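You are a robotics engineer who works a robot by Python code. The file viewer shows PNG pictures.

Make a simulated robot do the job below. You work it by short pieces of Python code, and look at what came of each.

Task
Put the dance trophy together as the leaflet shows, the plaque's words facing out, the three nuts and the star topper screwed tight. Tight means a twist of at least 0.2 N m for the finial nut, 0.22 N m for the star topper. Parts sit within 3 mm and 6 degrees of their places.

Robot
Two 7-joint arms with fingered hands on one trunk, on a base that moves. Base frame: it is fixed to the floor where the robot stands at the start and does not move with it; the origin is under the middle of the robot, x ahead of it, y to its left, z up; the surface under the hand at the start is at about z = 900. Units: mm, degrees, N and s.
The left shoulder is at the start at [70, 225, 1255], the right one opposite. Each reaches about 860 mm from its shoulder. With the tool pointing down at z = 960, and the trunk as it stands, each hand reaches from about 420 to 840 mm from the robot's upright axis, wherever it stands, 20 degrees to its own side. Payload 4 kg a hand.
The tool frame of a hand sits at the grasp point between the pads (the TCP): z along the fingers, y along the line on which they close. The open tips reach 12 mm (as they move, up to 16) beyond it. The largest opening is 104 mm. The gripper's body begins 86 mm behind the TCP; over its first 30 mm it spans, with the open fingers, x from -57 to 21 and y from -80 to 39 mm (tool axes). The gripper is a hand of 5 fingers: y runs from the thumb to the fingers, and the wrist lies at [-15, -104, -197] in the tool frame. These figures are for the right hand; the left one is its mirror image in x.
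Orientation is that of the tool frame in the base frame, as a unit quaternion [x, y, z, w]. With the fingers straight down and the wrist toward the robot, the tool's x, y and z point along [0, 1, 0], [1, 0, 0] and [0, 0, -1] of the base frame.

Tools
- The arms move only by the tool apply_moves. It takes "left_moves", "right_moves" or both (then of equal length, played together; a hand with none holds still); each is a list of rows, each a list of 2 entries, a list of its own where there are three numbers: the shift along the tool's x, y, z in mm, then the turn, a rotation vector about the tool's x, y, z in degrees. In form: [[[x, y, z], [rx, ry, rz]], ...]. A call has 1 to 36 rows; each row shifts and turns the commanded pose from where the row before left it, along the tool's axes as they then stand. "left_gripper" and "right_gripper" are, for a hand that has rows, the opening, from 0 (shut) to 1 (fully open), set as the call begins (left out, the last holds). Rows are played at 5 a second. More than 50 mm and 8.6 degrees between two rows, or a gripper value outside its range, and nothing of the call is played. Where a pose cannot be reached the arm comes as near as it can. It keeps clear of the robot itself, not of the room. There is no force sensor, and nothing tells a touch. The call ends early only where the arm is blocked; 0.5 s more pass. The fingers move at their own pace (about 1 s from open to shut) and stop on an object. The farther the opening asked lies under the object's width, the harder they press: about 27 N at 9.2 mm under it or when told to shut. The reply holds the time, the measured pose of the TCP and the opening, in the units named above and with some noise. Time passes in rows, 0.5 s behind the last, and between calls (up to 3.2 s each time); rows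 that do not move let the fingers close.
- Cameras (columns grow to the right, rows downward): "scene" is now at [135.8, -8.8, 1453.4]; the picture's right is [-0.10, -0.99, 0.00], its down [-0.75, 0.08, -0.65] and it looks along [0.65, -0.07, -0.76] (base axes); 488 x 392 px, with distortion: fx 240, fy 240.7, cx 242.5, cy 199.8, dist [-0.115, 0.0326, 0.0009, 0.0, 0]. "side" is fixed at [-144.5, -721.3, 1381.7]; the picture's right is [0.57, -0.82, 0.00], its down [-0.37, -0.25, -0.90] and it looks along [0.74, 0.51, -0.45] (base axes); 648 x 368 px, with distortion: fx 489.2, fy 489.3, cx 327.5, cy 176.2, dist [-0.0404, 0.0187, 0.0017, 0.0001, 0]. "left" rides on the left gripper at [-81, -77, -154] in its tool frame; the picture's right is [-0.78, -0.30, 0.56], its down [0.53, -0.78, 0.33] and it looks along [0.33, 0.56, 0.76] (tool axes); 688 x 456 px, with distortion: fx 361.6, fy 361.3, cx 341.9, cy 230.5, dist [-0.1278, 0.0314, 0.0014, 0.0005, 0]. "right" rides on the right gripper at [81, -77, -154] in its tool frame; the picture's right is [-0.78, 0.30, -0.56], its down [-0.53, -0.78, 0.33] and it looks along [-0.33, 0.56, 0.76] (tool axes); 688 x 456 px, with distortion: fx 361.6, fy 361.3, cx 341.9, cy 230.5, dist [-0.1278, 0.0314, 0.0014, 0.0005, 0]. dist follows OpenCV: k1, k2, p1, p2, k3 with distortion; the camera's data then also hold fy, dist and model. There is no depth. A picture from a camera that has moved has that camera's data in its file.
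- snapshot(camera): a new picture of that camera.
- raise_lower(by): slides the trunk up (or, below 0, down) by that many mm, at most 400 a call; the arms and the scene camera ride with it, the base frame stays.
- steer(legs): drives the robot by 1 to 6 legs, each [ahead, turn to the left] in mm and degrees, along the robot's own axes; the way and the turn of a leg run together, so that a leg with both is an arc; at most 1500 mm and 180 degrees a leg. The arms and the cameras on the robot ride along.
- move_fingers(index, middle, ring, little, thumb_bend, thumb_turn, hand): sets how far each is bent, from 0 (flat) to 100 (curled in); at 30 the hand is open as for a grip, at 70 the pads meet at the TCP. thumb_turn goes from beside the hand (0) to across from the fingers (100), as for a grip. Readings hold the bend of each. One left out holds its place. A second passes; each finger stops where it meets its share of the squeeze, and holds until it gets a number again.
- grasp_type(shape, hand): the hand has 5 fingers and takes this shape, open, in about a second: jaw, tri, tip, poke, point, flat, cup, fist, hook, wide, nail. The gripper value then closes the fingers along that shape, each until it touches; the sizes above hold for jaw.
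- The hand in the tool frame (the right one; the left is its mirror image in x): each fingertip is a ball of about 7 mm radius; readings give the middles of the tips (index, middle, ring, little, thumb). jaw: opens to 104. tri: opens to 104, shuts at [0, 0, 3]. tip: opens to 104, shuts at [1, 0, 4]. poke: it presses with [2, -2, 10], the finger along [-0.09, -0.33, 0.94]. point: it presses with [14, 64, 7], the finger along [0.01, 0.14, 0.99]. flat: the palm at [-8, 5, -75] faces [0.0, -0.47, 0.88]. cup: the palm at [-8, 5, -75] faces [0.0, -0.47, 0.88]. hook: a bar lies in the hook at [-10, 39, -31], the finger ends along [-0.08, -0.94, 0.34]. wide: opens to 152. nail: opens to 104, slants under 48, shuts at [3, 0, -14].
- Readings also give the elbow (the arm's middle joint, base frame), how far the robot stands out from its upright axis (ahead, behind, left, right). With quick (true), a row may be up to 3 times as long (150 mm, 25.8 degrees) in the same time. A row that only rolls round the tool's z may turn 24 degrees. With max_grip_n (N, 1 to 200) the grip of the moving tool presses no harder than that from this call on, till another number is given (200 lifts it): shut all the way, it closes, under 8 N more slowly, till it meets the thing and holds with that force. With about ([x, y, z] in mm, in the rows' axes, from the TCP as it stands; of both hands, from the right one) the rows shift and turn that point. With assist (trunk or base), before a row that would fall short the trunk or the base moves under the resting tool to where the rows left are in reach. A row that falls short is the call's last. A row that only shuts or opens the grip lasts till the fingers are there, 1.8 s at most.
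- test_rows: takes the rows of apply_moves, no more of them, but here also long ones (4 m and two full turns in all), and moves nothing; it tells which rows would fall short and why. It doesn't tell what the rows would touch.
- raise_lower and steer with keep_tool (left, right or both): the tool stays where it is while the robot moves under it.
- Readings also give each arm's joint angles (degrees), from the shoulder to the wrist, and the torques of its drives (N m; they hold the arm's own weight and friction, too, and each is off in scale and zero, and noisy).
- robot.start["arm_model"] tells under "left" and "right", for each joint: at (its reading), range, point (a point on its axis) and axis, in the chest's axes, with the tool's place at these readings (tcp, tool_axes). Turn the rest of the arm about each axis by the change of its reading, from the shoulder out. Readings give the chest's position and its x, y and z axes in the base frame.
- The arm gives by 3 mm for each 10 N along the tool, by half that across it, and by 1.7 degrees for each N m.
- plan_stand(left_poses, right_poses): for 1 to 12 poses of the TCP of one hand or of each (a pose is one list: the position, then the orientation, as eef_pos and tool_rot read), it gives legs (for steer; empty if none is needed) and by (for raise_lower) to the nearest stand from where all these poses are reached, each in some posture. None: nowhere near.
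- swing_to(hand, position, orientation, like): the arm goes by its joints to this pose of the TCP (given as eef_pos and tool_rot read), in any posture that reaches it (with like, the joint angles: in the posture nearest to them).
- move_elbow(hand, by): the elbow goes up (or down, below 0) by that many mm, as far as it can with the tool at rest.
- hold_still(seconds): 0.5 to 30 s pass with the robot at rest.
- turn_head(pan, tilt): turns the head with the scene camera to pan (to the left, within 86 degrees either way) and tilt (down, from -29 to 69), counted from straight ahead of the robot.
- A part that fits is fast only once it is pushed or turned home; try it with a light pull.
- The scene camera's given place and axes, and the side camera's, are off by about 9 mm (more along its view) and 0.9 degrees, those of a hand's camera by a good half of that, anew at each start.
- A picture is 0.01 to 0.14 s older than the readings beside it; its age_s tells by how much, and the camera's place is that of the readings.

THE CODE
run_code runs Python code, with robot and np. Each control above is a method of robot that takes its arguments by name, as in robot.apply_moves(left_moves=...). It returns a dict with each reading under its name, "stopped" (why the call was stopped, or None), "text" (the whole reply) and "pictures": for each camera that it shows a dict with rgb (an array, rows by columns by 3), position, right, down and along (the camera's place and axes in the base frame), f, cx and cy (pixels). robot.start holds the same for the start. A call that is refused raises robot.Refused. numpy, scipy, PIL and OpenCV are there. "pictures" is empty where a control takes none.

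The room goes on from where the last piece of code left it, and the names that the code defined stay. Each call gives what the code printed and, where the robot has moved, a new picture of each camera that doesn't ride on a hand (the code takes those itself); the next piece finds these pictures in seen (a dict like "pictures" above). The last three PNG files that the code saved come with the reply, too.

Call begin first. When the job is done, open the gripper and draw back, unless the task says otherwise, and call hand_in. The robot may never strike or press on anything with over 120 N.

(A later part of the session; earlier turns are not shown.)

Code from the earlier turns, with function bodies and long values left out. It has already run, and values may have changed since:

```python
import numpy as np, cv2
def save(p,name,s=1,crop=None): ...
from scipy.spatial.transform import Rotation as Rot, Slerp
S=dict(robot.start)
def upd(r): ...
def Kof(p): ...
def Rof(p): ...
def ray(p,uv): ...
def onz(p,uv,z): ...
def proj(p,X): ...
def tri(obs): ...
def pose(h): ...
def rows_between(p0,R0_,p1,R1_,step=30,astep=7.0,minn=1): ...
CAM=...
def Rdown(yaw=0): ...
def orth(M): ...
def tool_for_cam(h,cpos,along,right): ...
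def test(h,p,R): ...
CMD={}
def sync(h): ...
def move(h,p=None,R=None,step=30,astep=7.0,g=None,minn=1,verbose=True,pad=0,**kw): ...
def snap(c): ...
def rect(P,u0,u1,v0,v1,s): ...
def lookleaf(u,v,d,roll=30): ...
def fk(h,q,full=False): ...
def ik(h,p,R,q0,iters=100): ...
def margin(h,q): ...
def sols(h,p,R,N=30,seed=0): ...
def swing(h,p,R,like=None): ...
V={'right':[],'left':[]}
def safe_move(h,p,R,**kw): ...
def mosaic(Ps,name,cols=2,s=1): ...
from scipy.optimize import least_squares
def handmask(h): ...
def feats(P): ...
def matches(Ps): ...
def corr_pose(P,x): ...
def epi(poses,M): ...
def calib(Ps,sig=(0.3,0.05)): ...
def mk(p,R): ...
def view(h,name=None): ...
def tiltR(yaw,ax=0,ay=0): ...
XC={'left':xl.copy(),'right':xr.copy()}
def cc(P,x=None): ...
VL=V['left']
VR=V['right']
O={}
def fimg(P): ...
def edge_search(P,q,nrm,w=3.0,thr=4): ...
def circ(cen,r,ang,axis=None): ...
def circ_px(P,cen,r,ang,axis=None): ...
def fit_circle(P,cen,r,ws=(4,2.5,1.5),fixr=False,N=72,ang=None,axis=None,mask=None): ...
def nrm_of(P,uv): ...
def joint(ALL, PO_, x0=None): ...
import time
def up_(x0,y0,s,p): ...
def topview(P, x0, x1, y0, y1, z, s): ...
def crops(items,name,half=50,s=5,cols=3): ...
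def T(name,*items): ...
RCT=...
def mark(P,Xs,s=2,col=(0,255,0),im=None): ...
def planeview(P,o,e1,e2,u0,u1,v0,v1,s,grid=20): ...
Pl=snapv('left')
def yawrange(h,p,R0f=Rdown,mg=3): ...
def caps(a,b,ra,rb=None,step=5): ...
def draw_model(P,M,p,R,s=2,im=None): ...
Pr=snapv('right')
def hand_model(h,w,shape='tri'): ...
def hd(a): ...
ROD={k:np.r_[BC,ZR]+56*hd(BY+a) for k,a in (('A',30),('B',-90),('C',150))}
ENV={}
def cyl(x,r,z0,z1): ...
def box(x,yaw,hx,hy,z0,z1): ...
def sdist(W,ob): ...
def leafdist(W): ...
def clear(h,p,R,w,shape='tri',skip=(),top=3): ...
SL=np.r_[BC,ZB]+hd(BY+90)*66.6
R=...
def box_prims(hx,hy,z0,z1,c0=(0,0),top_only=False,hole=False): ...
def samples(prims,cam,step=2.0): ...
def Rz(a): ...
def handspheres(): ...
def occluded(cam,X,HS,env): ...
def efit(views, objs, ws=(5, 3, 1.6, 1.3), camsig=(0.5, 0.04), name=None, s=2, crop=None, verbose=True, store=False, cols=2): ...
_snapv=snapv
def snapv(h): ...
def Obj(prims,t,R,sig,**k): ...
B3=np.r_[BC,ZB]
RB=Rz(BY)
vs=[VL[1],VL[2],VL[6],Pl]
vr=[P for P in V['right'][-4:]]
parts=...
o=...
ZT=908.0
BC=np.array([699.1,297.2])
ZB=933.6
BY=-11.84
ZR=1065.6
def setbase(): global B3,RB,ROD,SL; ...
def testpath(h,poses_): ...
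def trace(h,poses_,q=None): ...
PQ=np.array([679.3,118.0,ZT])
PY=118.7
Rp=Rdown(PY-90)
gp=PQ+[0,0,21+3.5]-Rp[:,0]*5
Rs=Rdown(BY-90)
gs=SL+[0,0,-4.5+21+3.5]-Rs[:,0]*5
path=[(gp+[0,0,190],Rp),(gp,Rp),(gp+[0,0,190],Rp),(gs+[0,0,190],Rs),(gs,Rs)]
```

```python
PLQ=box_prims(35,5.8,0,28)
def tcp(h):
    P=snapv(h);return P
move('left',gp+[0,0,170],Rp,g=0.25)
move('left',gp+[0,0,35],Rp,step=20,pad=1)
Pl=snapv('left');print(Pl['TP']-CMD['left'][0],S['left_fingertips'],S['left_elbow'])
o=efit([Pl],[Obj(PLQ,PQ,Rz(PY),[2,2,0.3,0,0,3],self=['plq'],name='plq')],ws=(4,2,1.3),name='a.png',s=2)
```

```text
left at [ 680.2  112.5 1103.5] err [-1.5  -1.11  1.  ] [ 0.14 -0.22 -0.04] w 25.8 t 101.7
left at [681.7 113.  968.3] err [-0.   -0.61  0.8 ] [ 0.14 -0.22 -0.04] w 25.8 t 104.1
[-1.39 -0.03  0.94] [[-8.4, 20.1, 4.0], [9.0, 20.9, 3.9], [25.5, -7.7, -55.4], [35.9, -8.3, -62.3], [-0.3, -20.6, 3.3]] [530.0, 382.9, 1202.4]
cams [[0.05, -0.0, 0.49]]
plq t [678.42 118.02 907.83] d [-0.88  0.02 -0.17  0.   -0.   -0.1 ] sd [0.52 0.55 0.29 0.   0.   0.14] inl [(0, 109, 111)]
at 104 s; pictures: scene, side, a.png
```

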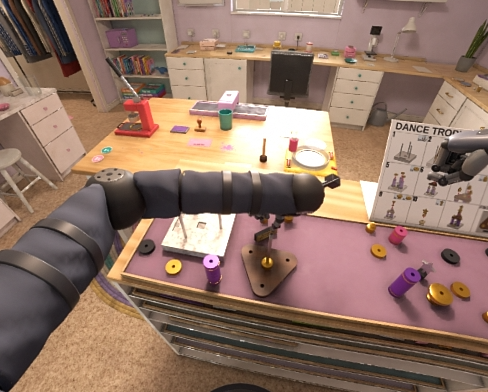

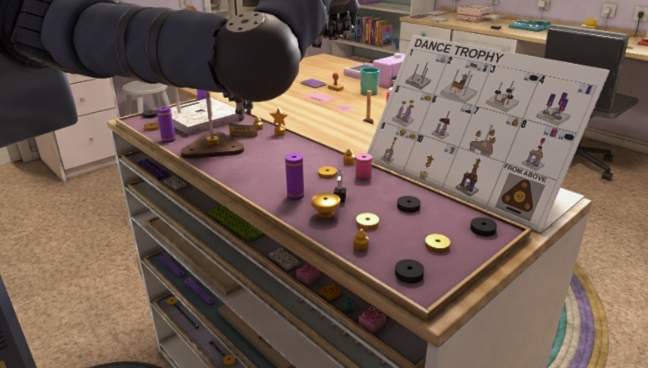

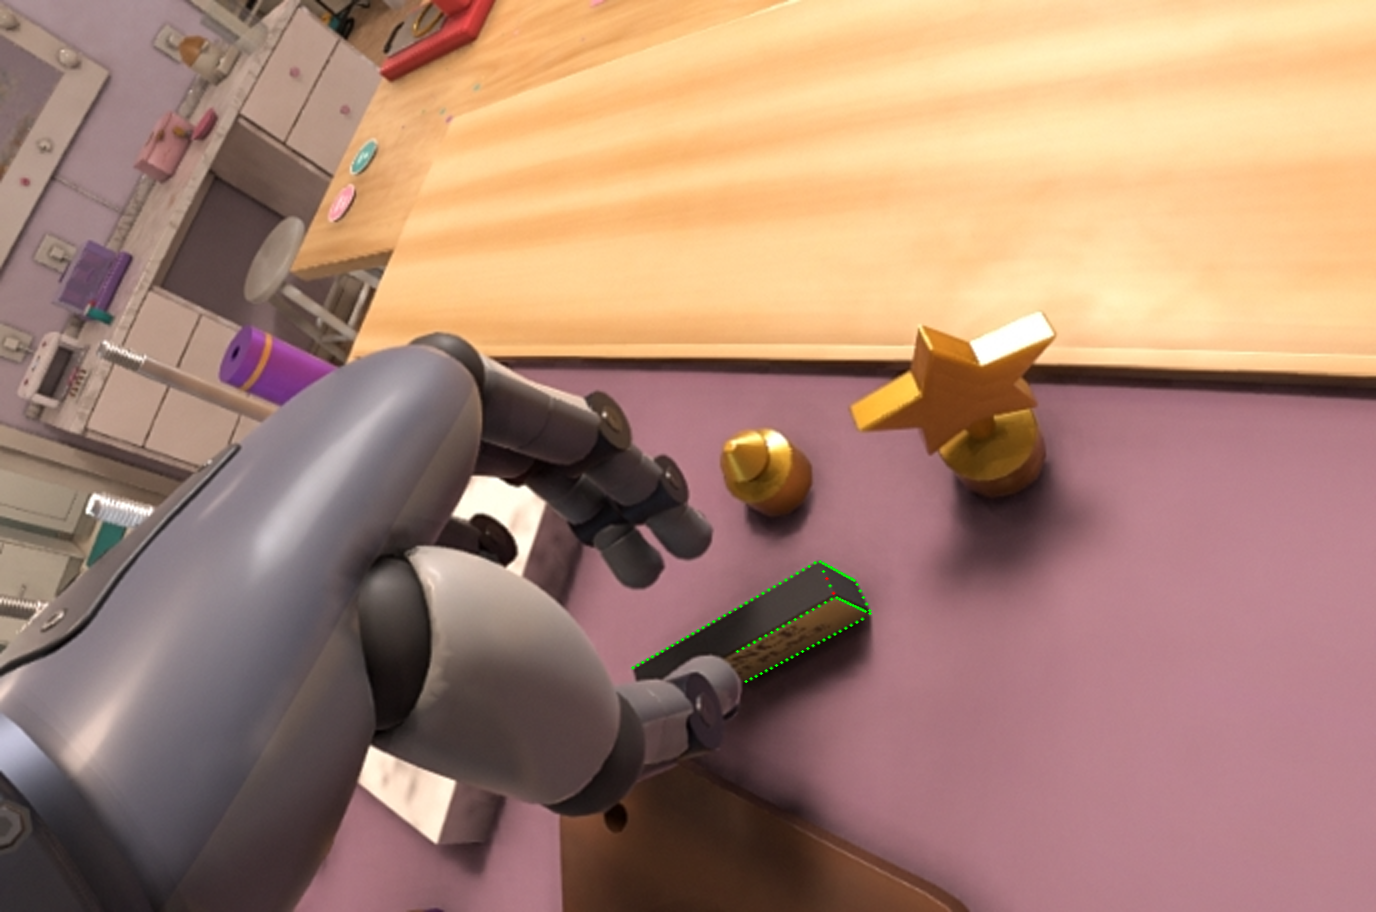

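```python
def grip(h,g,N=None,extra=0):
    kw={} if N is None else dict(max_grip_n=N)
    r=upd(robot.apply_moves(**{h+'_moves':[[[0,0,0],[0,0,0]]]*(1+extra),h+'_gripper':g},**kw))
    print(h,'w',S[h+'_gripper_width'],S[h+'_fingertips'][0],S[h+'_fingertips'][1],S[h+'_fingertips'][4],r['stopped']);return r
def dmove(h,d,**kw): return move(h,CMD[h][0]+np.array(d,float),**kw)
move('left',gp+[0.3,0,-0.9],Rp,step=10)
r=grip('left',0,15);print(r['text'])
Pl=snapv('left')
o=efit([Pl],[Obj(PLQ,PQ,Rz(PY),[2,2,0.5,3,3,3],self=['plq'],name='plq')],ws=(5,3,2,1.3),name='a.png',s=4,crop=(PQ+[0,0,20],130))
dmove('left',[0,0,20],step=8,pad=1)
Pl=snapv('left')
o=efit([Pl],[Obj(PLQ,o[0]['t']+[0,0,20],o[0]['R'],[2,2,1,3,3,3],self=['plq'],name='plq')],ws=(5,3,2,1.3),name='b.png',s=4,crop=(PQ+[0,0,40],130))
```

```text
left at [680.7 113.6 934.1] err [-1.3  -0.01  2.5 ] [ 0.14 -0.22 -0.04] w 25.8 t 105.7
left w 5.7 [-7.8, 9.5, 4.7] [9.7, 10.1, 4.4] [-0.3, -12.0, 3.6] None
time_s: 107.4
left_eef_pos: [682.3, 113.1, 933.0]
left_tool_rot: [0.51, 0.86, 0.002, 0.001]
left_gripper_width: 5.7
left_shape: tri
left_bend: [68.0, 68.0, 99.0, 100.0, 67.0, 100.0]
left_fingertips: [[-7.8, 9.5, 4.7], [9.7, 10.1, 4.4], [24.8, -6.9, -60.9], [36.0, -7.9, -66.7], [-0.3, -12.0, 3.6]]
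left_joint angles: [75.0, -3.8, -95.0, 77.5, 41.6, -97.3, 111.7]
left_joint torques: [13.35, -2.18, 6.12, 2.91, -0.68, -0.16, 0.04]
left_elbow: [524.4, 377.8, 1171.4]
right_eef_pos: [598.6, -200.3, 1170.1]
right_tool_rot: [0.5, 0.866, 0.0, -0.002]
right_gripper_width: 96.2
right_shape: fist
right_bend: [100.0, 100.0, 100.0, 100.0, 85.0, 85.0]
right_fingertips: [[5.7, -5.6, -57.5], [-10.8, -6.9, -56.8], [-25.1, -8.4, -62.6], [-37.7, -10.4, -67.1], [18.5, 18.5, -19.5]]
right_joint angles: [56.5, 86.3, -35.0, 109.0, 100.0, -74.4, -7.3]
right_joint torques: [9.09, 6.02, 6.31, 0.32, 0.12, 0.64, -0.03]
right_elbow: [240.7, -357.0, 1254.0]
left joints allow a turn about the tool's z of: [170.0, -40.0]
trunk travel left (down, up): [-754.0, 186.0]
robot x, y, heading: [138.3, 198.3, -0.1]
stands out: [587.0, 270.0, 308.0, 618.0]
chest position: [138.0, 196.9, 1258.8]
chest axes: [[1.0, -0.0044, -0.0002], [0.0044, 1.0, 0.0002], [0.0002, -0.0002, 1.0]]
head pan, tilt: [0.1, 45.1]
cams [[0.06, -0.07, 0.13]]
plq t [678.31 119.17 907.87] d [-0.99  1.17 -0.13  2.31 -2.12 -2.6 ] sd [0.55 0.6  0.47 0.42 0.33 0.27] inl [(0, 59, 66)]
left at [681.7 113.6 953.2] err [-0.3  -0.01  1.6 ] [ 0.14 -0.22 -0.04] w 5.2 t 108.4
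cams [[0.08, 0.07, -0.01]]
plq t [677.06 117.98 927.9 ] d [-1.24 -1.19  0.03 -1.11  2.75 -0.6 ] sd [0.54 0.61 0.8  0.37 0.25 0.25] inl [(0, 84, 85)]
at 108 s; pictures: scene, side, a.png, b.png
```

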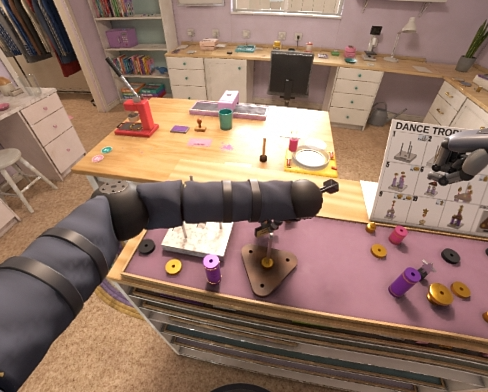

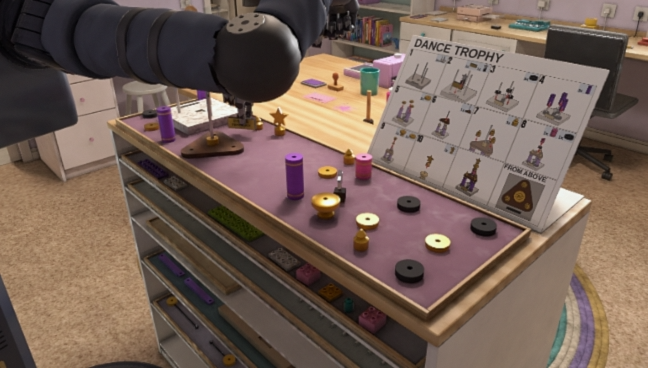

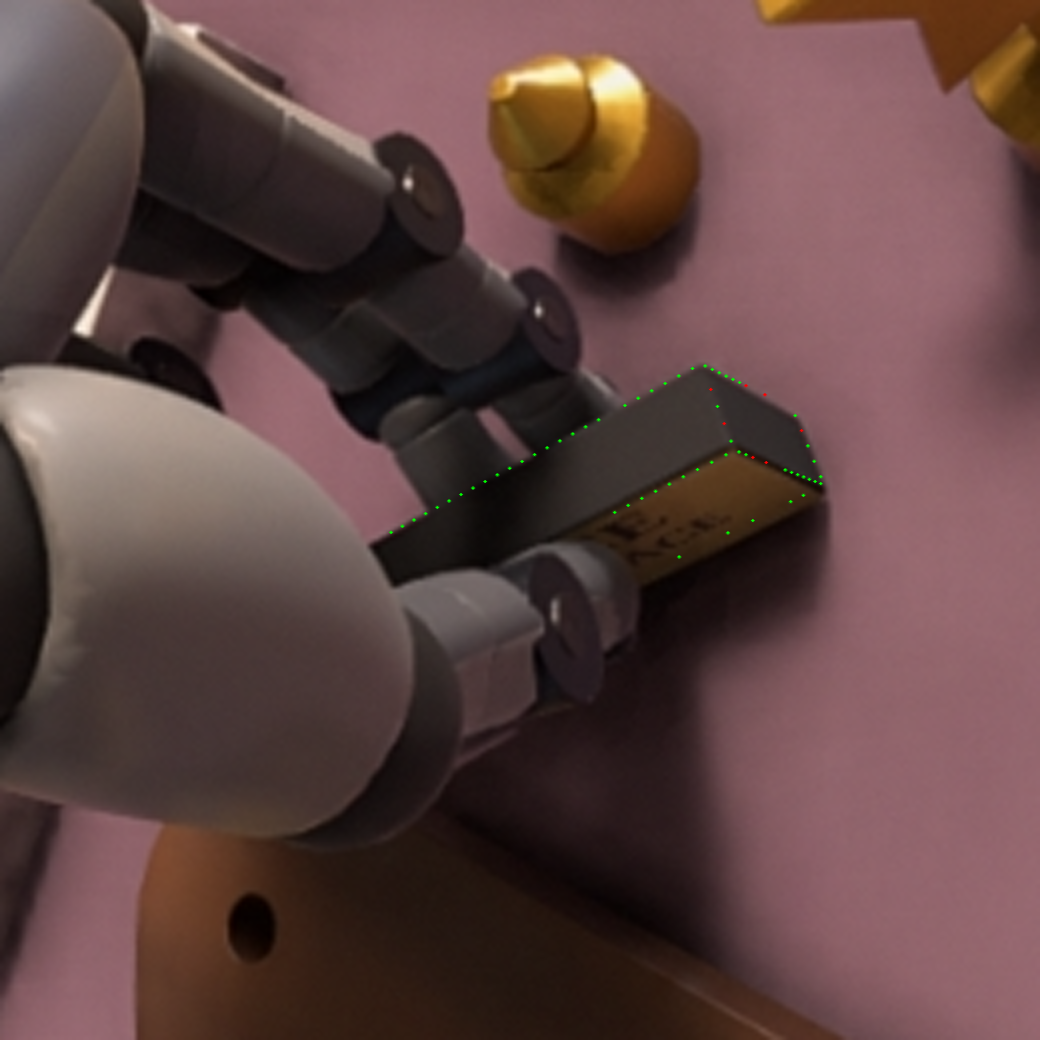

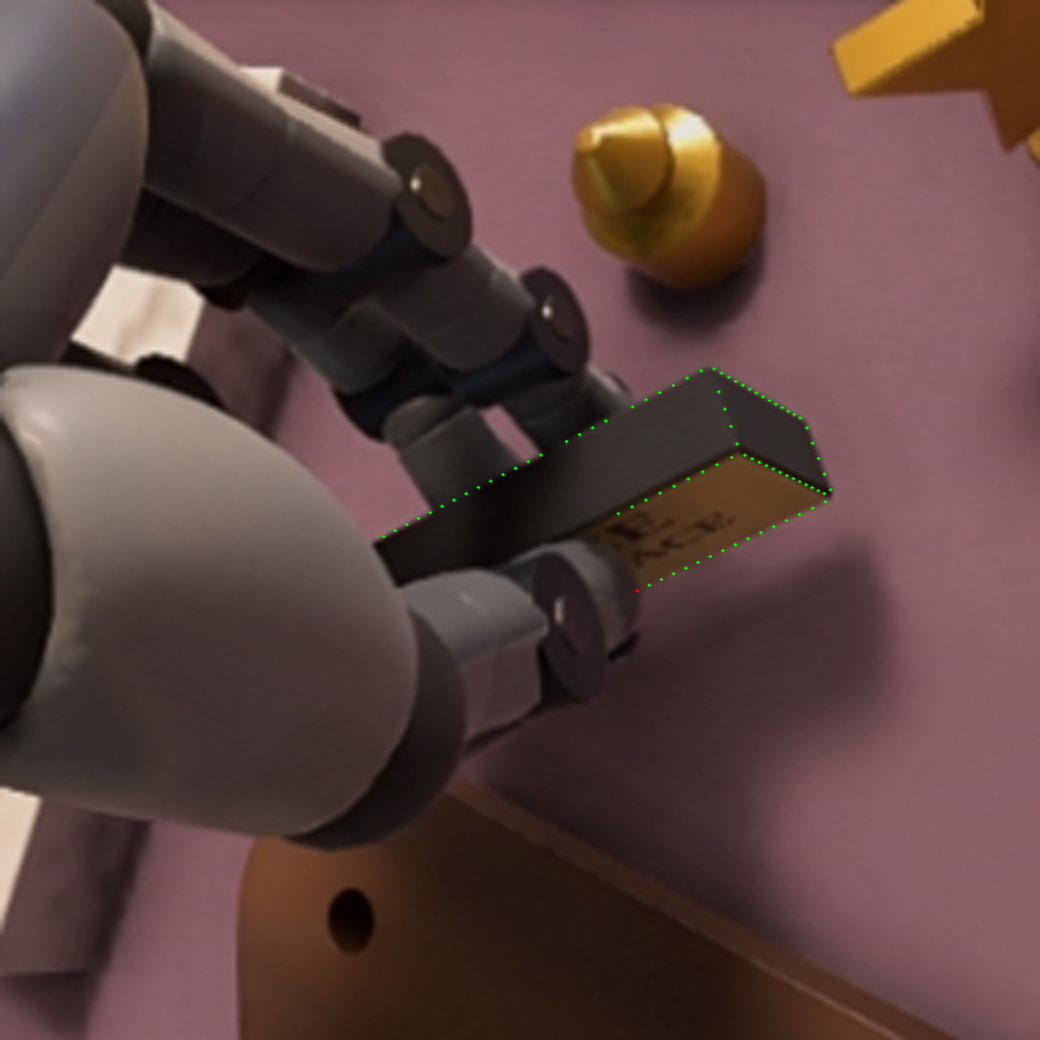

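```python
def inhand(P,o): return (P['TR'].T@(o['t']-P['TP']),P['TR'].T@o['R'])
def held_pose(P,H): return P['TP']+P['TR']@H[0],P['TR']@H[1]
def tool_for(H,t,R):
    Rt=R@H[1].T;return np.array(t,float)-Rt@H[0],Rt
H=inhand(Pl,o[0]);del ENV['plq']
def cur_model(h):
    shp=S[h+'_shape']
    if shp=='fist':
        M=hand_model(h,0,'tip');M=M[M[:,2]<-28];sg=1 if h=='right' else -1
        return np.vstack([M,caps((5*sg,-35,-50),(15*sg,-5,-25),14,11),caps((15*sg,-5,-25),(19*sg,19,-20),11,10),caps((10*sg,28,-35),(8*sg,-2,-38),10)])
    ft=np.array(S[h+'_fingertips']);return hand_model(h,ft[0,1]-ft[4,1]-17,'tri' if shp in('tri','jaw') else 'tip')
def arm_spheres(h,q):
    _,_,pts,_=fk(h,q,True);return np.vstack([caps(pts[3],pts[5],50,40,20),caps(pts[1],pts[3],60,55,25)])
def body(h,p,R,q,M=None):
    M=cur_model(h) if M is None else M
    return np.vstack([np.c_[M[:,:3]@R.T+p,M[:,3]],arm_spheres(h,q)])
def other(h): return 'left' if h=='right' else 'right'
def envclear(Bd,skip=()):
    out={k:float(min((sdist(Bd[:,:3],ob)-Bd[:,3]).min() for ob in v)) for k,v in ENV.items() if k not in skip};out['leaf']=float((leafdist(Bd[:,:3])-Bd[:,3]).min())
    k=min(out,key=out.get);return out[k],k
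def bodyclear(a,b):
    a=a[::2];b=b[::2];return float((np.linalg.norm(a[:,None,:3]-b[None,:,:3],axis=2)-a[:,3:]-b[None,:,3]).min())
def pathclear(h,poses_,skip=(),OB=None,step=20):
    q=np.array(S[h+'_joint angles']);p0,R0_=CMD[h];o_=other(h);M=cur_model(h)
    if OB is None: OB=body(o_,*CMD[o_],S[o_+'_joint angles'])
    worst=(1e9,'');wb=1e9;okk=True;mg=1e9
    for p,R in poses_:
        p=np.array(p,float);rv=Rot.from_matrix(R0_.T@R).as_rotvec();N=max(2,int(np.linalg.norm(p-p0)/step+np.degrees(np.linalg.norm(rv))/8)+1)
        for t in np.linspace(0,1,N)[1:]:
            pp,RR=p0+(p-p0)*t,R0_@Rot.from_rotvec(rv*t).as_matrix();q,ok=ik(h,pp,RR,q,30);okk&=ok;mg=min(mg,margin(h,q).min())
            Bd=body(h,pp,RR,q,M);worst=min(worst,envclear(Bd,skip));wb=min(wb,bodyclear(Bd,OB))
        p0,R0_=p,R
    return dict(ik=okk,env=(round(worst[0],1),worst[1]),arm=round(wb),mg=round(mg),q=q)
def go(h,poses_,skip=(),minenv=3,minarm=15,force=False,**kw):
    pc=pathclear(h,poses_,skip);t=testpath(h,poses_)
    if not force and (pc['env'][0]<minenv or pc['arm']<minarm or 'every' not in t):
        print('NOT MOVED',pc,t);raise RuntimeError('path')
    print('path',pc['env'],pc['arm'],end=' ')
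    for i,(p,R) in enumerate(poses_):
        r=move(h,p,R,verbose=(i==len(poses_)-1),**kw)
        if r['stopped']: raise RuntimeError('stopped')
    return r
def find_view(h,T,az,OBs=None,azw=15,el=(10,45),dist=(210,330),N=1500,seed=0,pts=None,skipocc=(),minarm=45,minenv=25,top=5):
    # az: heading from target to camera
    rs=np.random.RandomState(seed);o_=other(h);T=np.array(T,float)
    OBs=[body(o_,*CMD[o_],S[o_+'_joint angles'])] if OBs is None else OBs
    M=cur_model(h);q0=np.array(S[h+'_joint angles']);sg=-1 if h=='right' else 1;out=[]
    pts=np.array([T]) if pts is None else np.array(pts)
    env=[ob for k,v in ENV.items() if k not in list(skipocc)+['table'] for ob in v]
    for i in range(N):
        a=az+rs.uniform(-azw,azw);e=rs.uniform(*el);D=rs.uniform(*dist)
        cp=T+D*(hd(a)*np.cos(np.radians(e))+[0,0,np.sin(np.radians(e))])
        dc=np.array([sg*rs.uniform(0.25,0.7),rs.uniform(-0.42,0.42),1]);dc/=np.linalg.norm(dc);dt=RCT[h].T@dc
        dw=(T-cp)/D;R=Rot.align_vectors([dw],[dt])[0].as_matrix();R=Rot.from_rotvec(dw*rs.uniform(-np.pi,np.pi)).as_matrix()@R
        p=cp-R@CAM[h][0];ang=np.degrees(np.linalg.norm(Rot.from_matrix(R@CMD[h][1].T).as_rotvec()))
        if ang>110: continue
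        Hs=np.c_[M[:,:3]@R.T+p,M[:,3]]
        if envclear(Hs[::3])[0]<minenv or min(bodyclear(Hs,b) for b in OBs)<minarm: continue
        q,ok=ik(h,p,R,q0,25)
        if not ok or margin(h,q).min()<8: continue
        Bd=body(h,p,R,q,M);ec=envclear(Bd)[0];bc=min(bodyclear(Bd,b) for b in OBs)
        if ec<minenv or bc<minarm: continue
        oc=occluded(cp,pts,np.vstack([OBs[0],Hs]),env).mean()
        out.append((D+abs(a-az)*2+ang*0.3+oc*400-min(margin(h,q).min(),25)*1.5,p,R,dict(D=round(D),az=round(a),el=round(e),env=round(ec),arm=round(bc),mg=round(margin(h,q).min()),occ=round(oc,2),ang=round(ang))))
    out.sort(key=lambda x:x[0])
    for x in out[:top]: print(x[1],x[3])
    return out
Rtar=Rz(BY)  # plaque local +y is the words side
print(H[0],H[1], Rz(PY)@[0,1,0], Rtar@[0,1,0])
ps,Rs=tool_for(H,SL,Rtar);print(ps,Rs.T)
go('left',[(CMD['left'][0]+[0,0,175],CMD['left'][1]),(ps+[0,0,170],Rs),(ps+[0,0,10],Rs)],pad=1)
print(S['left_fingertips'],S['left_elbow'])
t=time.time();vw=find_view('right',SL+[0,0,15],BY+180,azw=25,pts=[SL+RB@[-35,y,z] for y in(-6,6) for z in (1,12,36)],skipocc=['base']);print(time.time()-t)
```

```text
[ 6.05 -1.25 25.03] [[ 1.    0.06 -0.02]
 [ 0.06 -1.    0.  ]
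 [-0.02 -0.   -1.  ]] [-0.88 -0.48  0.  ] [0.21 0.98 0.  ]
[707.27 362.43 958.76] [[ 0.99 -0.15 -0.02]
 [-0.15 -0.99  0.  ]
 [-0.02  0.   -1.  ]]
path (8.1, 'rodA') 160 left at [707.  361.3 970.2] err [-0.27 -1.13  1.44] [-0.13  0.06  0.07] w 5.2 t 116.4
[[-7.7, 7.7, 4.0], [9.0, 10.1, 4.0], [24.7, -5.2, -65.0], [36.2, -6.0, -70.5], [-0.3, -12.0, 3.6]] [467.5, 613.2, 1181.6]
[ 623.45  296.58 1030.5 ] {'D': 252, 'az': 168, 'el': 14, 'env': 26, 'arm': 55, 'mg': 12, 'occ': np.float64(0.0), 'ang': 74}
[ 629.13  338.26 1037.6 ] {'D': 287, 'az': 177, 'el': 20, 'env': 26, 'arm': 56, 'mg': 25, 'occ': np.float64(0.0), 'ang': 52}
[ 613.98  356.29 1067.34] {'D': 277, 'az': 168, 'el': 11, 'env': 60, 'arm': 62, 'mg': 10, 'occ': np.float64(0.0), 'ang': 74}
[ 623.19  369.9  1056.4 ] {'D': 299, 'az': 170, 'el': 21, 'env': 51, 'arm': 58, 'mg': 20, 'occ': np.float64(0.0), 'ang': 57}
[ 629.64  353.33 1058.21] {'D': 306, 'az': 171, 'el': 30, 'env': 37, 'arm': 56, 'mg': 20, 'occ': np.float64(0.0), 'ang': 44}
7.054007053375244
at 116 s; pictures: scene, side
```

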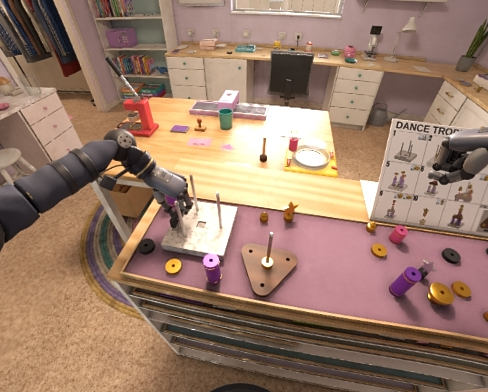

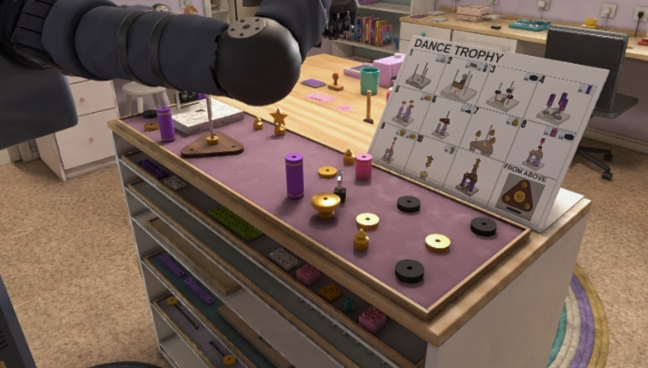

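```python
def base_obj(sig=(0.1,0.1,0.1,0,0,0.02),rods='ABC',slot=True,sock=True,rodz=3):
    pr=box_prims(84.9,84.9,-26,0,top_only=True)
    if slot: pr+=box_prims(35.6,6.3,0,0,c0=(0,67),hole=True)
    if sock: pr+=box_prims(11.5,11.5,0,0,hole=True)
    for k,a in (('A',30),('B',-90),('C',150)):
        if k in rods: pr.append(('sil',56*hd(a)[:2],4,rodz,129))
    return Obj(pr,B3,RB,sig,self=['base','rodA','rodB','rodC'],name='base',step=3)
_,pv,Rv,_=vw[4]
go('right',[(np.array([560,150,1150.]),Rv),(pv+[-40,0,70],Rv),(pv,Rv)],pad=1)
Pl=snapv('left');Pr=snapv('right')
t,R=held_pose(Pl,H)
bo=base_obj();bo['occ']=[box(t,BY,36,7,t[2],t[2]+28)]
o=efit([Pl,Pr],[bo,Obj(PLQ,t,R,[2,2,1,3,3,4],name='plq')],ws=(5,3,2,1.3),name='a.png',s=3,crop=(SL+[0,0,15],115))
def report(o,t,R):
    print('offset in base axes',RB.T@(o['t']-t),'rot',RB.T@np.degrees(Rot.from_matrix(o['R']@R.T).as_rotvec()))
report(o[1],SL,RB)
```

```text
NOT MOVED {'ik': False, 'env': (-13.0, 'table'), 'arm': 56, 'mg': 0, 'q': array([ 21.38, -13.63, -60.21, 106.35, -45.04, -73.17,  31.35])} right hand would fall short: row 2, 3, 4, 5, 6 (row 2: joint 4 at its end (1 is at the shoulder); short by 63.0 mm and 8.0 degrees; another posture of the arm reaches the last pose; with assist the robot looks for a place from which the rows are in reach) [3, 5, 6]
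Traceback (most recent call last):
  File "code38", line 10, in <module>
    go('right',[(np.array([560,150,1150.]),Rv),(pv+[-40,0,70],Rv),(pv,Rv)],pad=1)
    ~~^^^^^^^^^^^^^^^^^^^^^^^^^^^^^^^^^^^^^^^^^^^^^^^^^^^^^^^^^^^^^^^^^^^^^^^^^^^
  File "code37", line 38, in go
    print('NOT MOVED',pc,t);raise RuntimeError('path')
                            ^^^^^^^^^^^^^^^^^^^^^^^^^^
RuntimeError: path
at 116 s; pictures: scene, side
```

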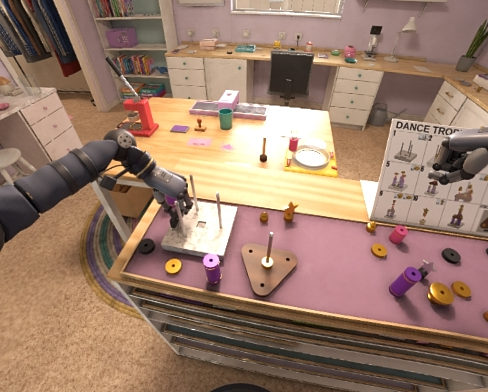

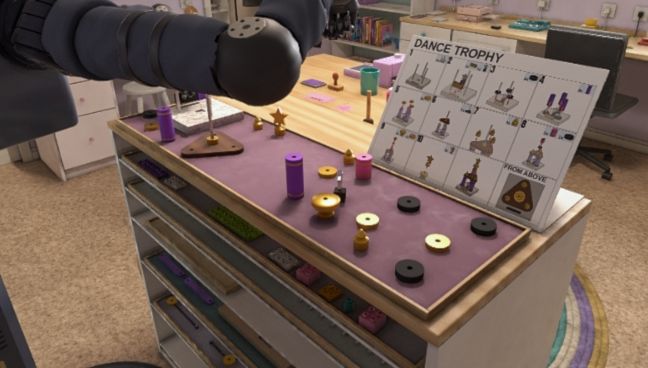

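```python
def route(h,p,R,skip=(),minenv=15,minarm=30,tries=40,seed=0,lift=(0,130),tail=()):
    rs=np.random.RandomState(seed);p0,R0_=CMD[h];p=np.array(p,float);sl=Slerp([0,1],Rot.from_matrix([R0_,R]))
    for i in range(tries):
        if i==0: ps_=[(p,R)]
        else:
            t=rs.uniform(0.3,0.95);ps_=[]
            if rs.rand()<0.4: ps_.append((p0+[0,0,rs.uniform(30,120)],R0_))
            ps_+=[(p0+(p-p0)*t+[rs.uniform(-50,70),rs.uniform(-40,40),rs.uniform(*lift)],sl(np.clip(t+rs.uniform(-.3,.3),0,1)).as_matrix()),(p,R)]
        pc=pathclear(h,ps_,skip,step=30)
        if pc['ik'] and pc['env'][0]>=minenv and pc['arm']>=minarm and pc['mg']>2 and 'every' in testpath(h,ps_+list(tail)): return ps_
    print('no route',pc);return None
def goview(h,vw,k=6):
    for _,pv,Rv,inf in vw[:k]:
        rt_=route(h,pv,Rv,tries=15)
        if rt_: print(inf);go(h,rt_,pad=1);return pv,Rv
    raise RuntimeError('no view')
goview('right',vw[1:])
print(S['right_joint angles'],S['right_elbow'])
Pl=snapv('left');Pr=snapv('right')
t,R=held_pose(Pl,H)
bo=base_obj();bo['occ']=[box(t,BY,36,7,t[2],t[2]+28)]
o=efit([Pl,Pr],[bo,Obj(PLQ,t,R,[2,2,1,3,3,4],name='plq')],ws=(5,3,2,1.3),name='a.png',s=3,crop=(SL+[0,0,15],115))
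def report(o,t,R):
    print('offset in base axes',RB.T@(o['t']-t),'rot',RB.T@np.degrees(Rot.from_matrix(o['R']@R.T).as_rotvec()))
report(o[1],SL,RB)
```

```text
{'D': 287, 'az': 177, 'el': 20, 'env': 26, 'arm': 56, 'mg': 25, 'occ': np.float64(0.0), 'ang': 52}
path (22.9, 'rodC') 55 right at [ 630.   337.9 1036.5] err [ 0.87 -0.36 -1.1 ] [0.14 0.06 0.24] w 96.2 t 121.7
[49.2, 2.4, -87.2, 107.9, -33.7, -85.3, 54.0] [455.3, -20.4, 1039.6]
cams [[-0.79, -0.09, 0.93], [-0.07, -0.16, 0.16]]
base t [699.14 297.21 933.55] d [ 0.04  0.01 -0.05 -0.    0.   -0.01] sd [0.1  0.1  0.1  0.   0.   0.02] inl [(0, 241, 260), (1, 175, 202)]
plq t [711.16 362.18 945.73] d [-0.87  0.32  0.6   1.02  1.01 -0.42] sd [0.13 0.14 0.15 0.18 0.18 0.11] inl [(0, 83, 85), (1, 81, 98)]
offset in base axes [-1.53 -0.92 12.13] rot [ 0.75  1.2  -0.4 ]
at 122 s; pictures: scene, side, a.png
```

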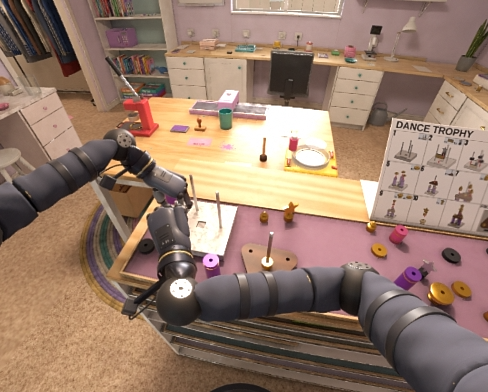

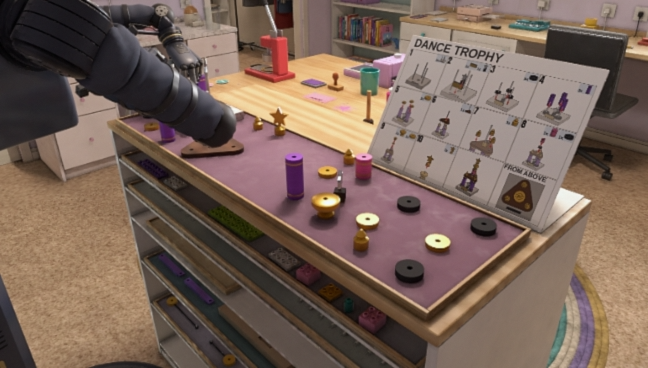

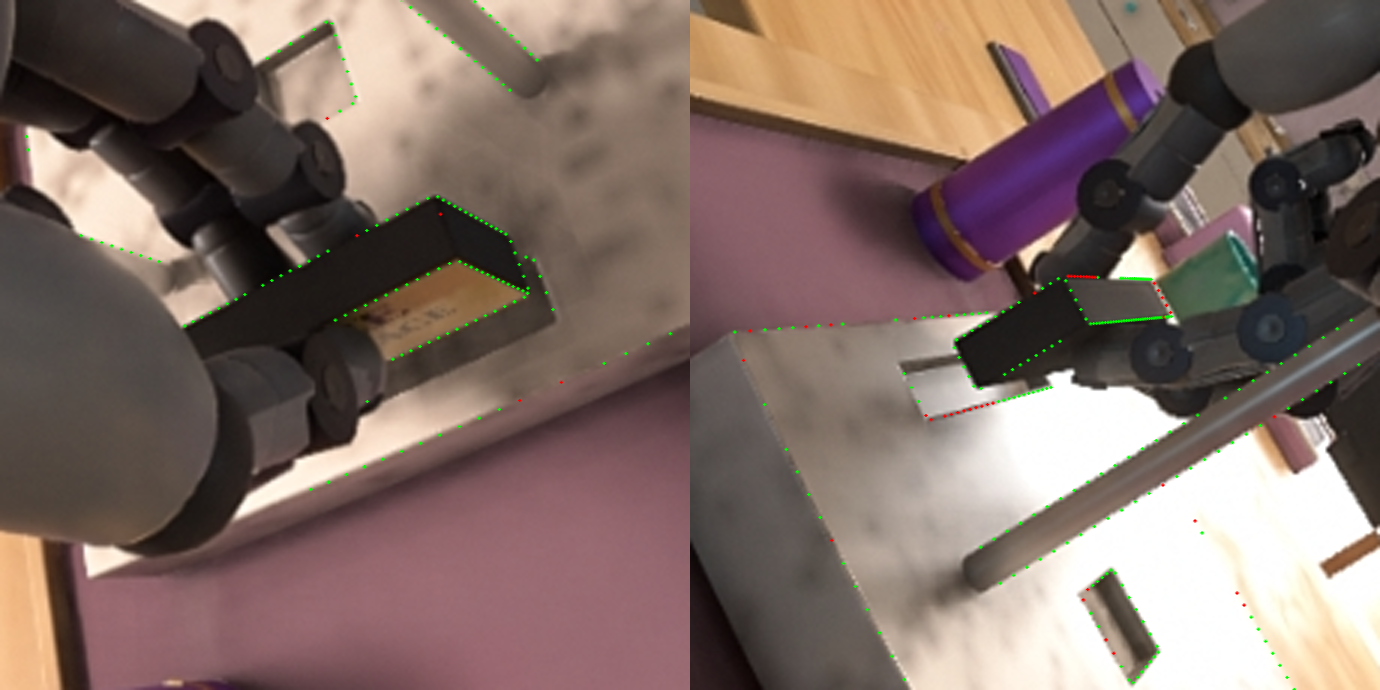

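```python
def servo(h,o,t,R,step=5,**kw):
    dR=R@o['R'].T;p0,R0_=CMD[h]
    return move(h,np.array(t)+dR@(p0-o['t']),dR@R0_,step=step,pad=1,**kw)
def meas_plq(t,R,name='a.png'):
    Pl=snapv('left');Pr=snapv('right')
    bo=base_obj();bo['occ']=[box(t,BY,36,7,t[2],t[2]+28)]
    pr=PLQ if t[2]>ZB else box_prims(35,5.8,ZB-t[2]+1,28)
    if t[2]<=ZB: pr=[x for i,x in enumerate(pr) if i%3!=1]
    o=efit([Pl,Pr],[bo,Obj(pr,t,R,[1.5,1.5,2,2,2,2],name='plq')],ws=(4,2,1.3),name=name,s=4,crop=(SL+[0,0,10],85),camsig=(0.7,0.05))
    report(o[1],SL,RB);return o[1]
servo('left',o[1],SL+[0,0,2.5],RB)
ob=meas_plq(SL+[0,0,2.5],RB)
```

```text
left at [708.4 364.1 961.9] err [-0.14  0.72  2.84] [-0.01  0.23  0.14] w 5.2 t 122.5
cams [[-0.43, -0.25, 0.82], [-0.26, -0.13, 0.32]]
base t [699.12 297.2  933.58] d [ 0.02  0.   -0.02 -0.   -0.   -0.  ] sd [0.1  0.1  0.1  0.   0.   0.02] inl [(0, 234, 248), (1, 159, 180)]
plq t [712.07 363.45 935.69] d [-0.78  0.67 -0.41  0.35  0.57 -0.06] sd [0.14 0.14 0.15 0.19 0.16 0.12] inl [(0, 71, 77), (1, 80, 87)]
offset in base axes [-0.9   0.5   2.09] rot [ 0.23  0.63 -0.06]
at 123 s; pictures: scene, side, a.png
```

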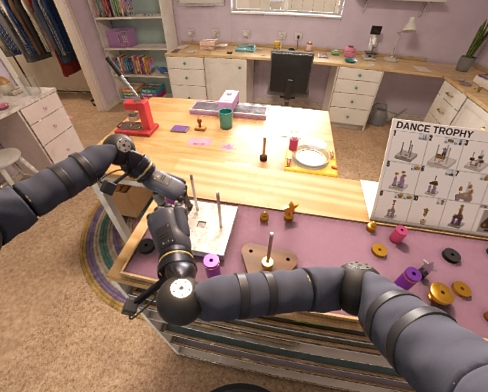

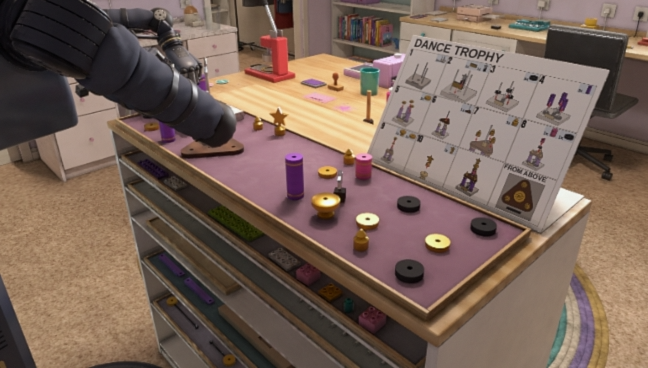

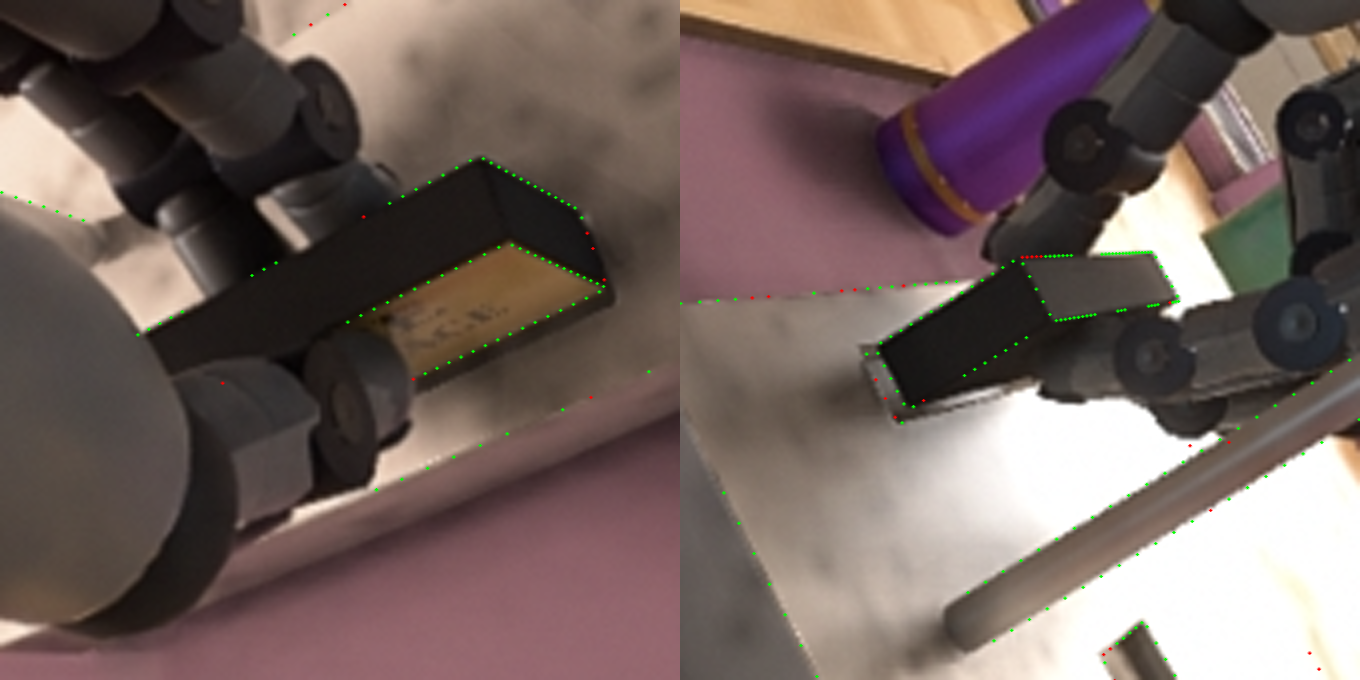

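```python
servo('left',ob,SL+RB@[-0.1,0,1.3],RB)
ob=meas_plq(SL+[0,0,1.3],RB,'a.png')
d=RB.T@(ob['t']-SL)
if abs(d[0]+0.1)<0.6 and abs(d[1])<0.5:
    dmove('left',[0,0,-5],step=1.5,pad=1)
    ob=meas_plq(SL+[0,0,-2.5],RB,'b.png');print(S['left_joint torques'])
```

```text
left at [707.8 363.  959.9] err [-1.19  0.13  1.67] [-0.07 -0.09  0.2 ] w 5.2 t 123.1
cams [[-0.69, -0.09, 1.38], [-0.21, -0.21, 0.31]]
base t [699.12 297.21 933.57] d [ 0.02  0.01 -0.03 -0.   -0.   -0.01] sd [0.1  0.1  0.1  0.   0.   0.02] inl [(0, 224, 264), (1, 154, 184)]
plq t [713.27 362.97 934.83] d [ 0.42  0.19 -0.07 -0.22 -0.18 -0.1 ] sd [0.14 0.14 0.15 0.19 0.16 0.12] inl [(0, 77, 79), (1, 82, 91)]
offset in base axes [0.37 0.27 1.23] rot [-0.18 -0.22 -0.1 ]
left at [707.4 363.6 955.4] err [-1.59  0.73  2.17] [ 0.05 -0.1   0.2 ] w 5.1 t 124.6
cams [[0.03, 0.15, 1.47], [0.37, -0.51, -0.05]]
base t [699.09 297.21 933.57] d [-0.01  0.01 -0.03 -0.   -0.   -0.01] sd [0.1  0.1  0.1  0.   0.   0.02] inl [(0, 230, 265), (1, 158, 181)]
plq t [713.49 362.96 930.17] d [ 0.64  0.19 -0.93  0.55 -0.09 -0.13] sd [0.15 0.2  0.16 0.33 0.18 0.12] inl [(0, 58, 58), (1, 67, 79)]
offset in base axes [ 0.59  0.32 -3.43] rot [ 0.56  0.02 -0.13]
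[13.56, -0.08, 6.89, 3.4, 0.87, 0.57, -0.02]
at 125 s; pictures: scene, side, a.png, b.png
```

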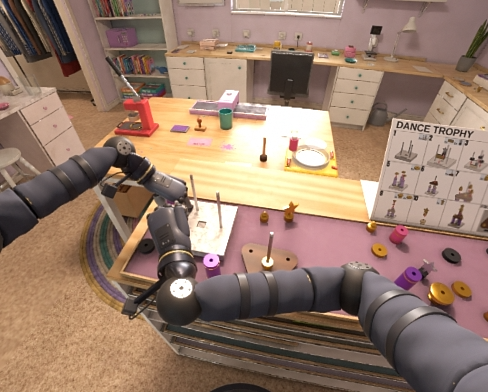

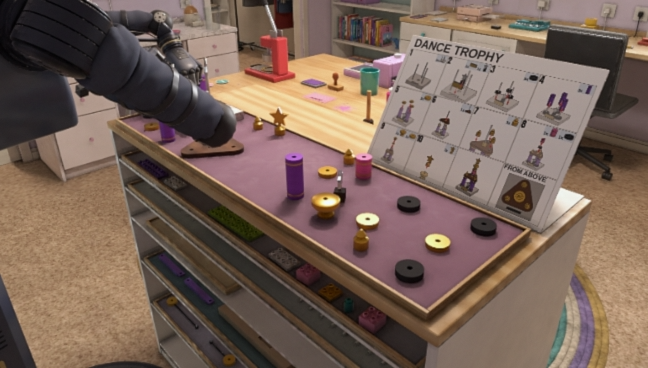

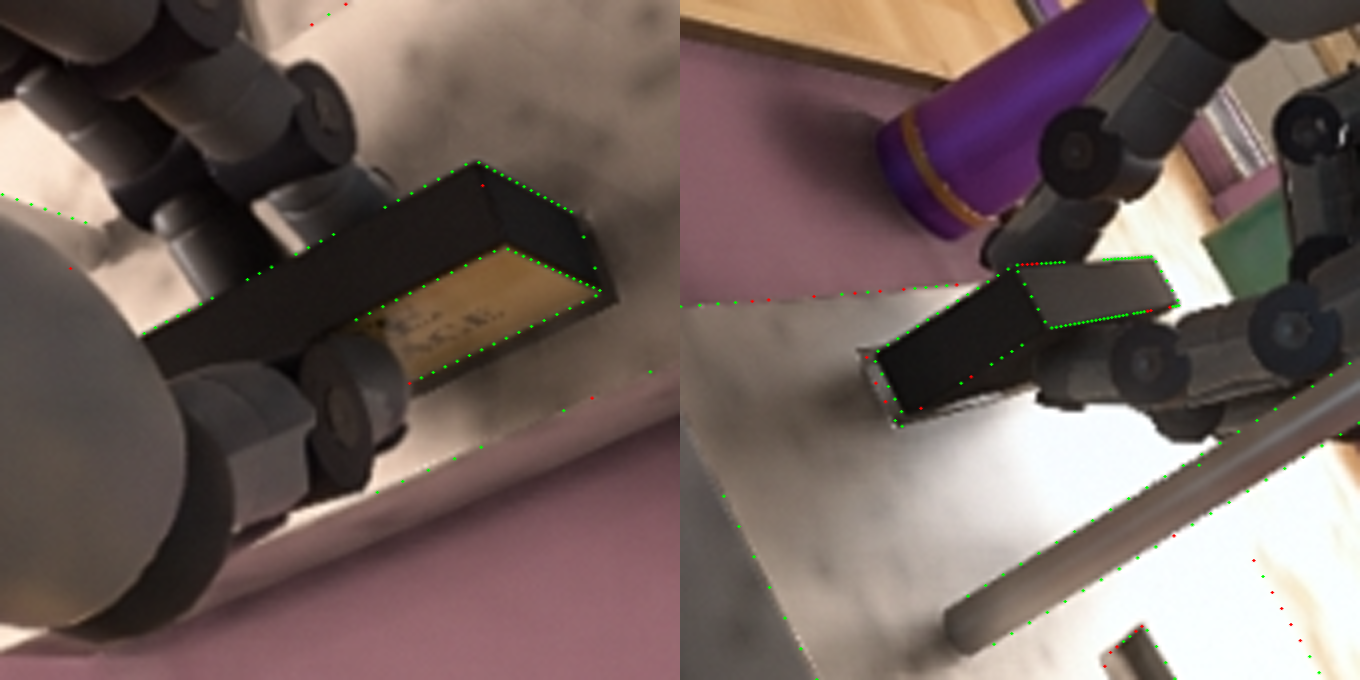

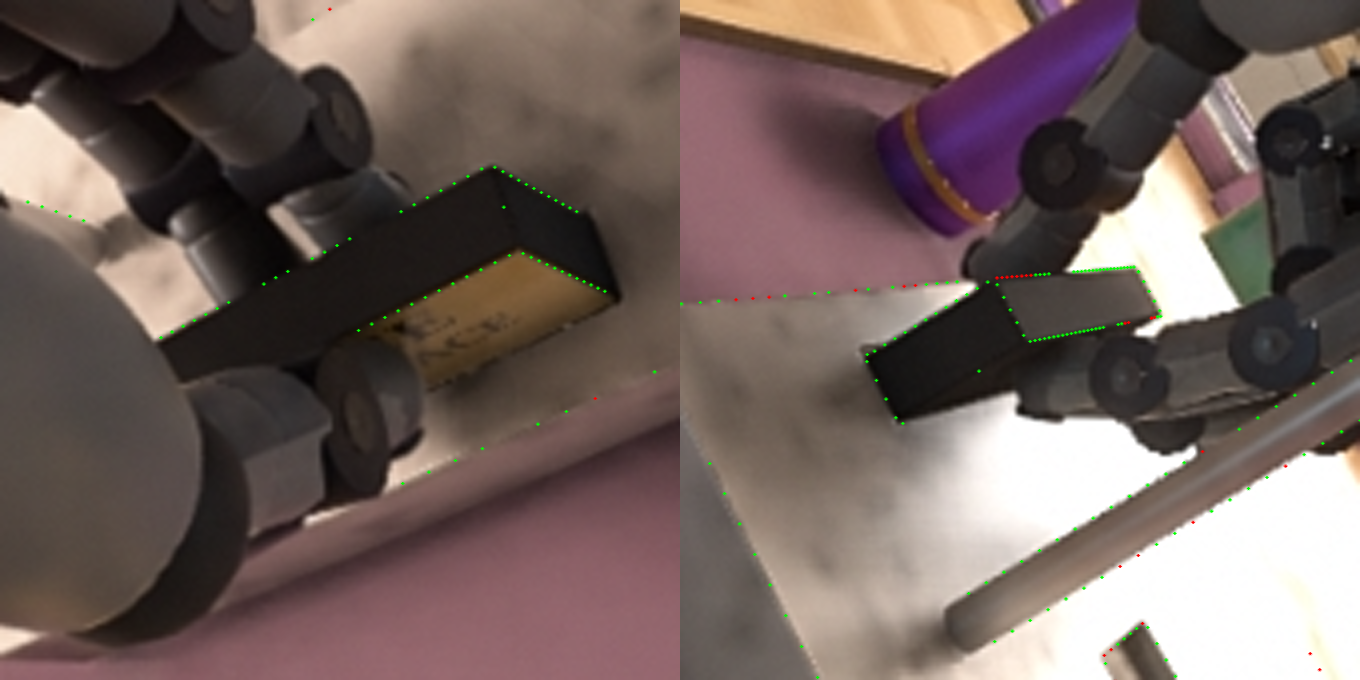

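```python
def jac(h):
    P,RR,pts,axs=fk(h,S[h+'_joint angles'],True);return np.vstack([np.cross(axs,P-pts).T/1000,axs.T])
def tq(h): return np.array(S[h+'_joint torques'])
def force(h,t0):
    J=jac(h)[:3];w=np.array([1,1,1,1,3,4,4.]);return np.linalg.lstsq(J.T*w[:,None],(tq(h)-t0)*w,rcond=None)[0]
t0=tq('left')
for i in range(3):
    dmove('left',[0,0,-1.7],step=1,pad=1)
    ob=meas_plq(ob['t'],RB,'b.png');print(tq('left'),'F',force('left',t0),S['left_fingertips'][0],S['left_fingertips'][4])
    if force('left',t0)[2]<-8: break
```

```text
left at [708.  362.5 953.4] err [-0.99 -0.37  1.87] [ 0.04 -0.21  0.2 ] w 4.8 t 125.3
cams [[-0.12, -0.41, 1.13], [0.26, -0.61, -0.76]]
base t [699.1  297.22 933.6 ] d [-0.    0.02 -0.   -0.    0.   -0.01] sd [0.1  0.1  0.1  0.   0.   0.02] inl [(0, 247, 273), (1, 162, 180)]
plq t [713.51 363.15 928.7 ] d [ 0.03  0.19 -1.46  1.43 -0.45 -0.13] sd [0.16 0.22 0.16 0.37 0.18 0.12] inl [(0, 57, 58), (1, 64, 78)]
offset in base axes [ 0.58  0.51 -4.9 ] rot [ 1.49 -0.15 -0.13]
[13.02  0.43  6.71  4.6   1.07  0.5   0.11] F [-1.01 -0.37  0.07] [-7.7, 7.7, 4.0] [0.4, -12.9, 2.5]
left at [708.  361.5 952.1] err [-0.99 -1.37  2.27] [0.05 0.02 0.09] w 4.7 t 126.0
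cams [[-0.31, 0.27, 1.11], [0.24, -0.54, -0.74]]
base t [699.1 297.2 933.6] d [ 0.  0. -0. -0. -0. -0.] sd [0.1  0.1  0.1  0.   0.   0.02] inl [(0, 230, 268), (1, 158, 179)]
plq t [713.35 363.29 927.55] d [-0.17  0.13 -1.15  1.78  0.18 -0.06] sd [0.16 0.22 0.16 0.38 0.18 0.12] inl [(0, 57, 58), (1, 65, 75)]
offset in base axes [ 0.39  0.6  -6.05] rot [ 1.7   0.54 -0.06]
[12.61 -0.73  6.56  3.75  0.95  0.54  0.01] F [-0.53 -1.15 -1.38] [-7.7, 7.7, 4.0] [0.4, -12.9, 2.5]
left at [707.8 361.3 951.8] err [-1.19 -1.57  3.67] [-0.07 -0.09  0.09] w 4.8 t 126.7
cams [[0.16, 0.12, 1.45], [0.47, -0.85, 0.31]]
base t [699.09 297.22 933.56] d [-0.01  0.02 -0.04 -0.    0.    0.  ] sd [0.1  0.1  0.1  0.   0.   0.02] inl [(0, 255, 273), (1, 164, 182)]
plq t [713.41 363.24 927.48] d [ 0.06 -0.05 -0.07  1.69  0.18 -0.02] sd [0.16 0.24 0.16 0.42 0.18 0.12] inl [(0, 55, 56), (1, 64, 76)]
offset in base axes [ 0.46  0.57 -6.12] rot [ 1.61  0.52 -0.02]
[11.02 -0.04  5.6   4.64  0.84  0.32  0.13] F [-1.75 -1.02 -3.36] [-7.7, 7.7, 4.0] [0.4, -12.9, 2.5]
at 127 s; pictures: scene, side, b.png
```

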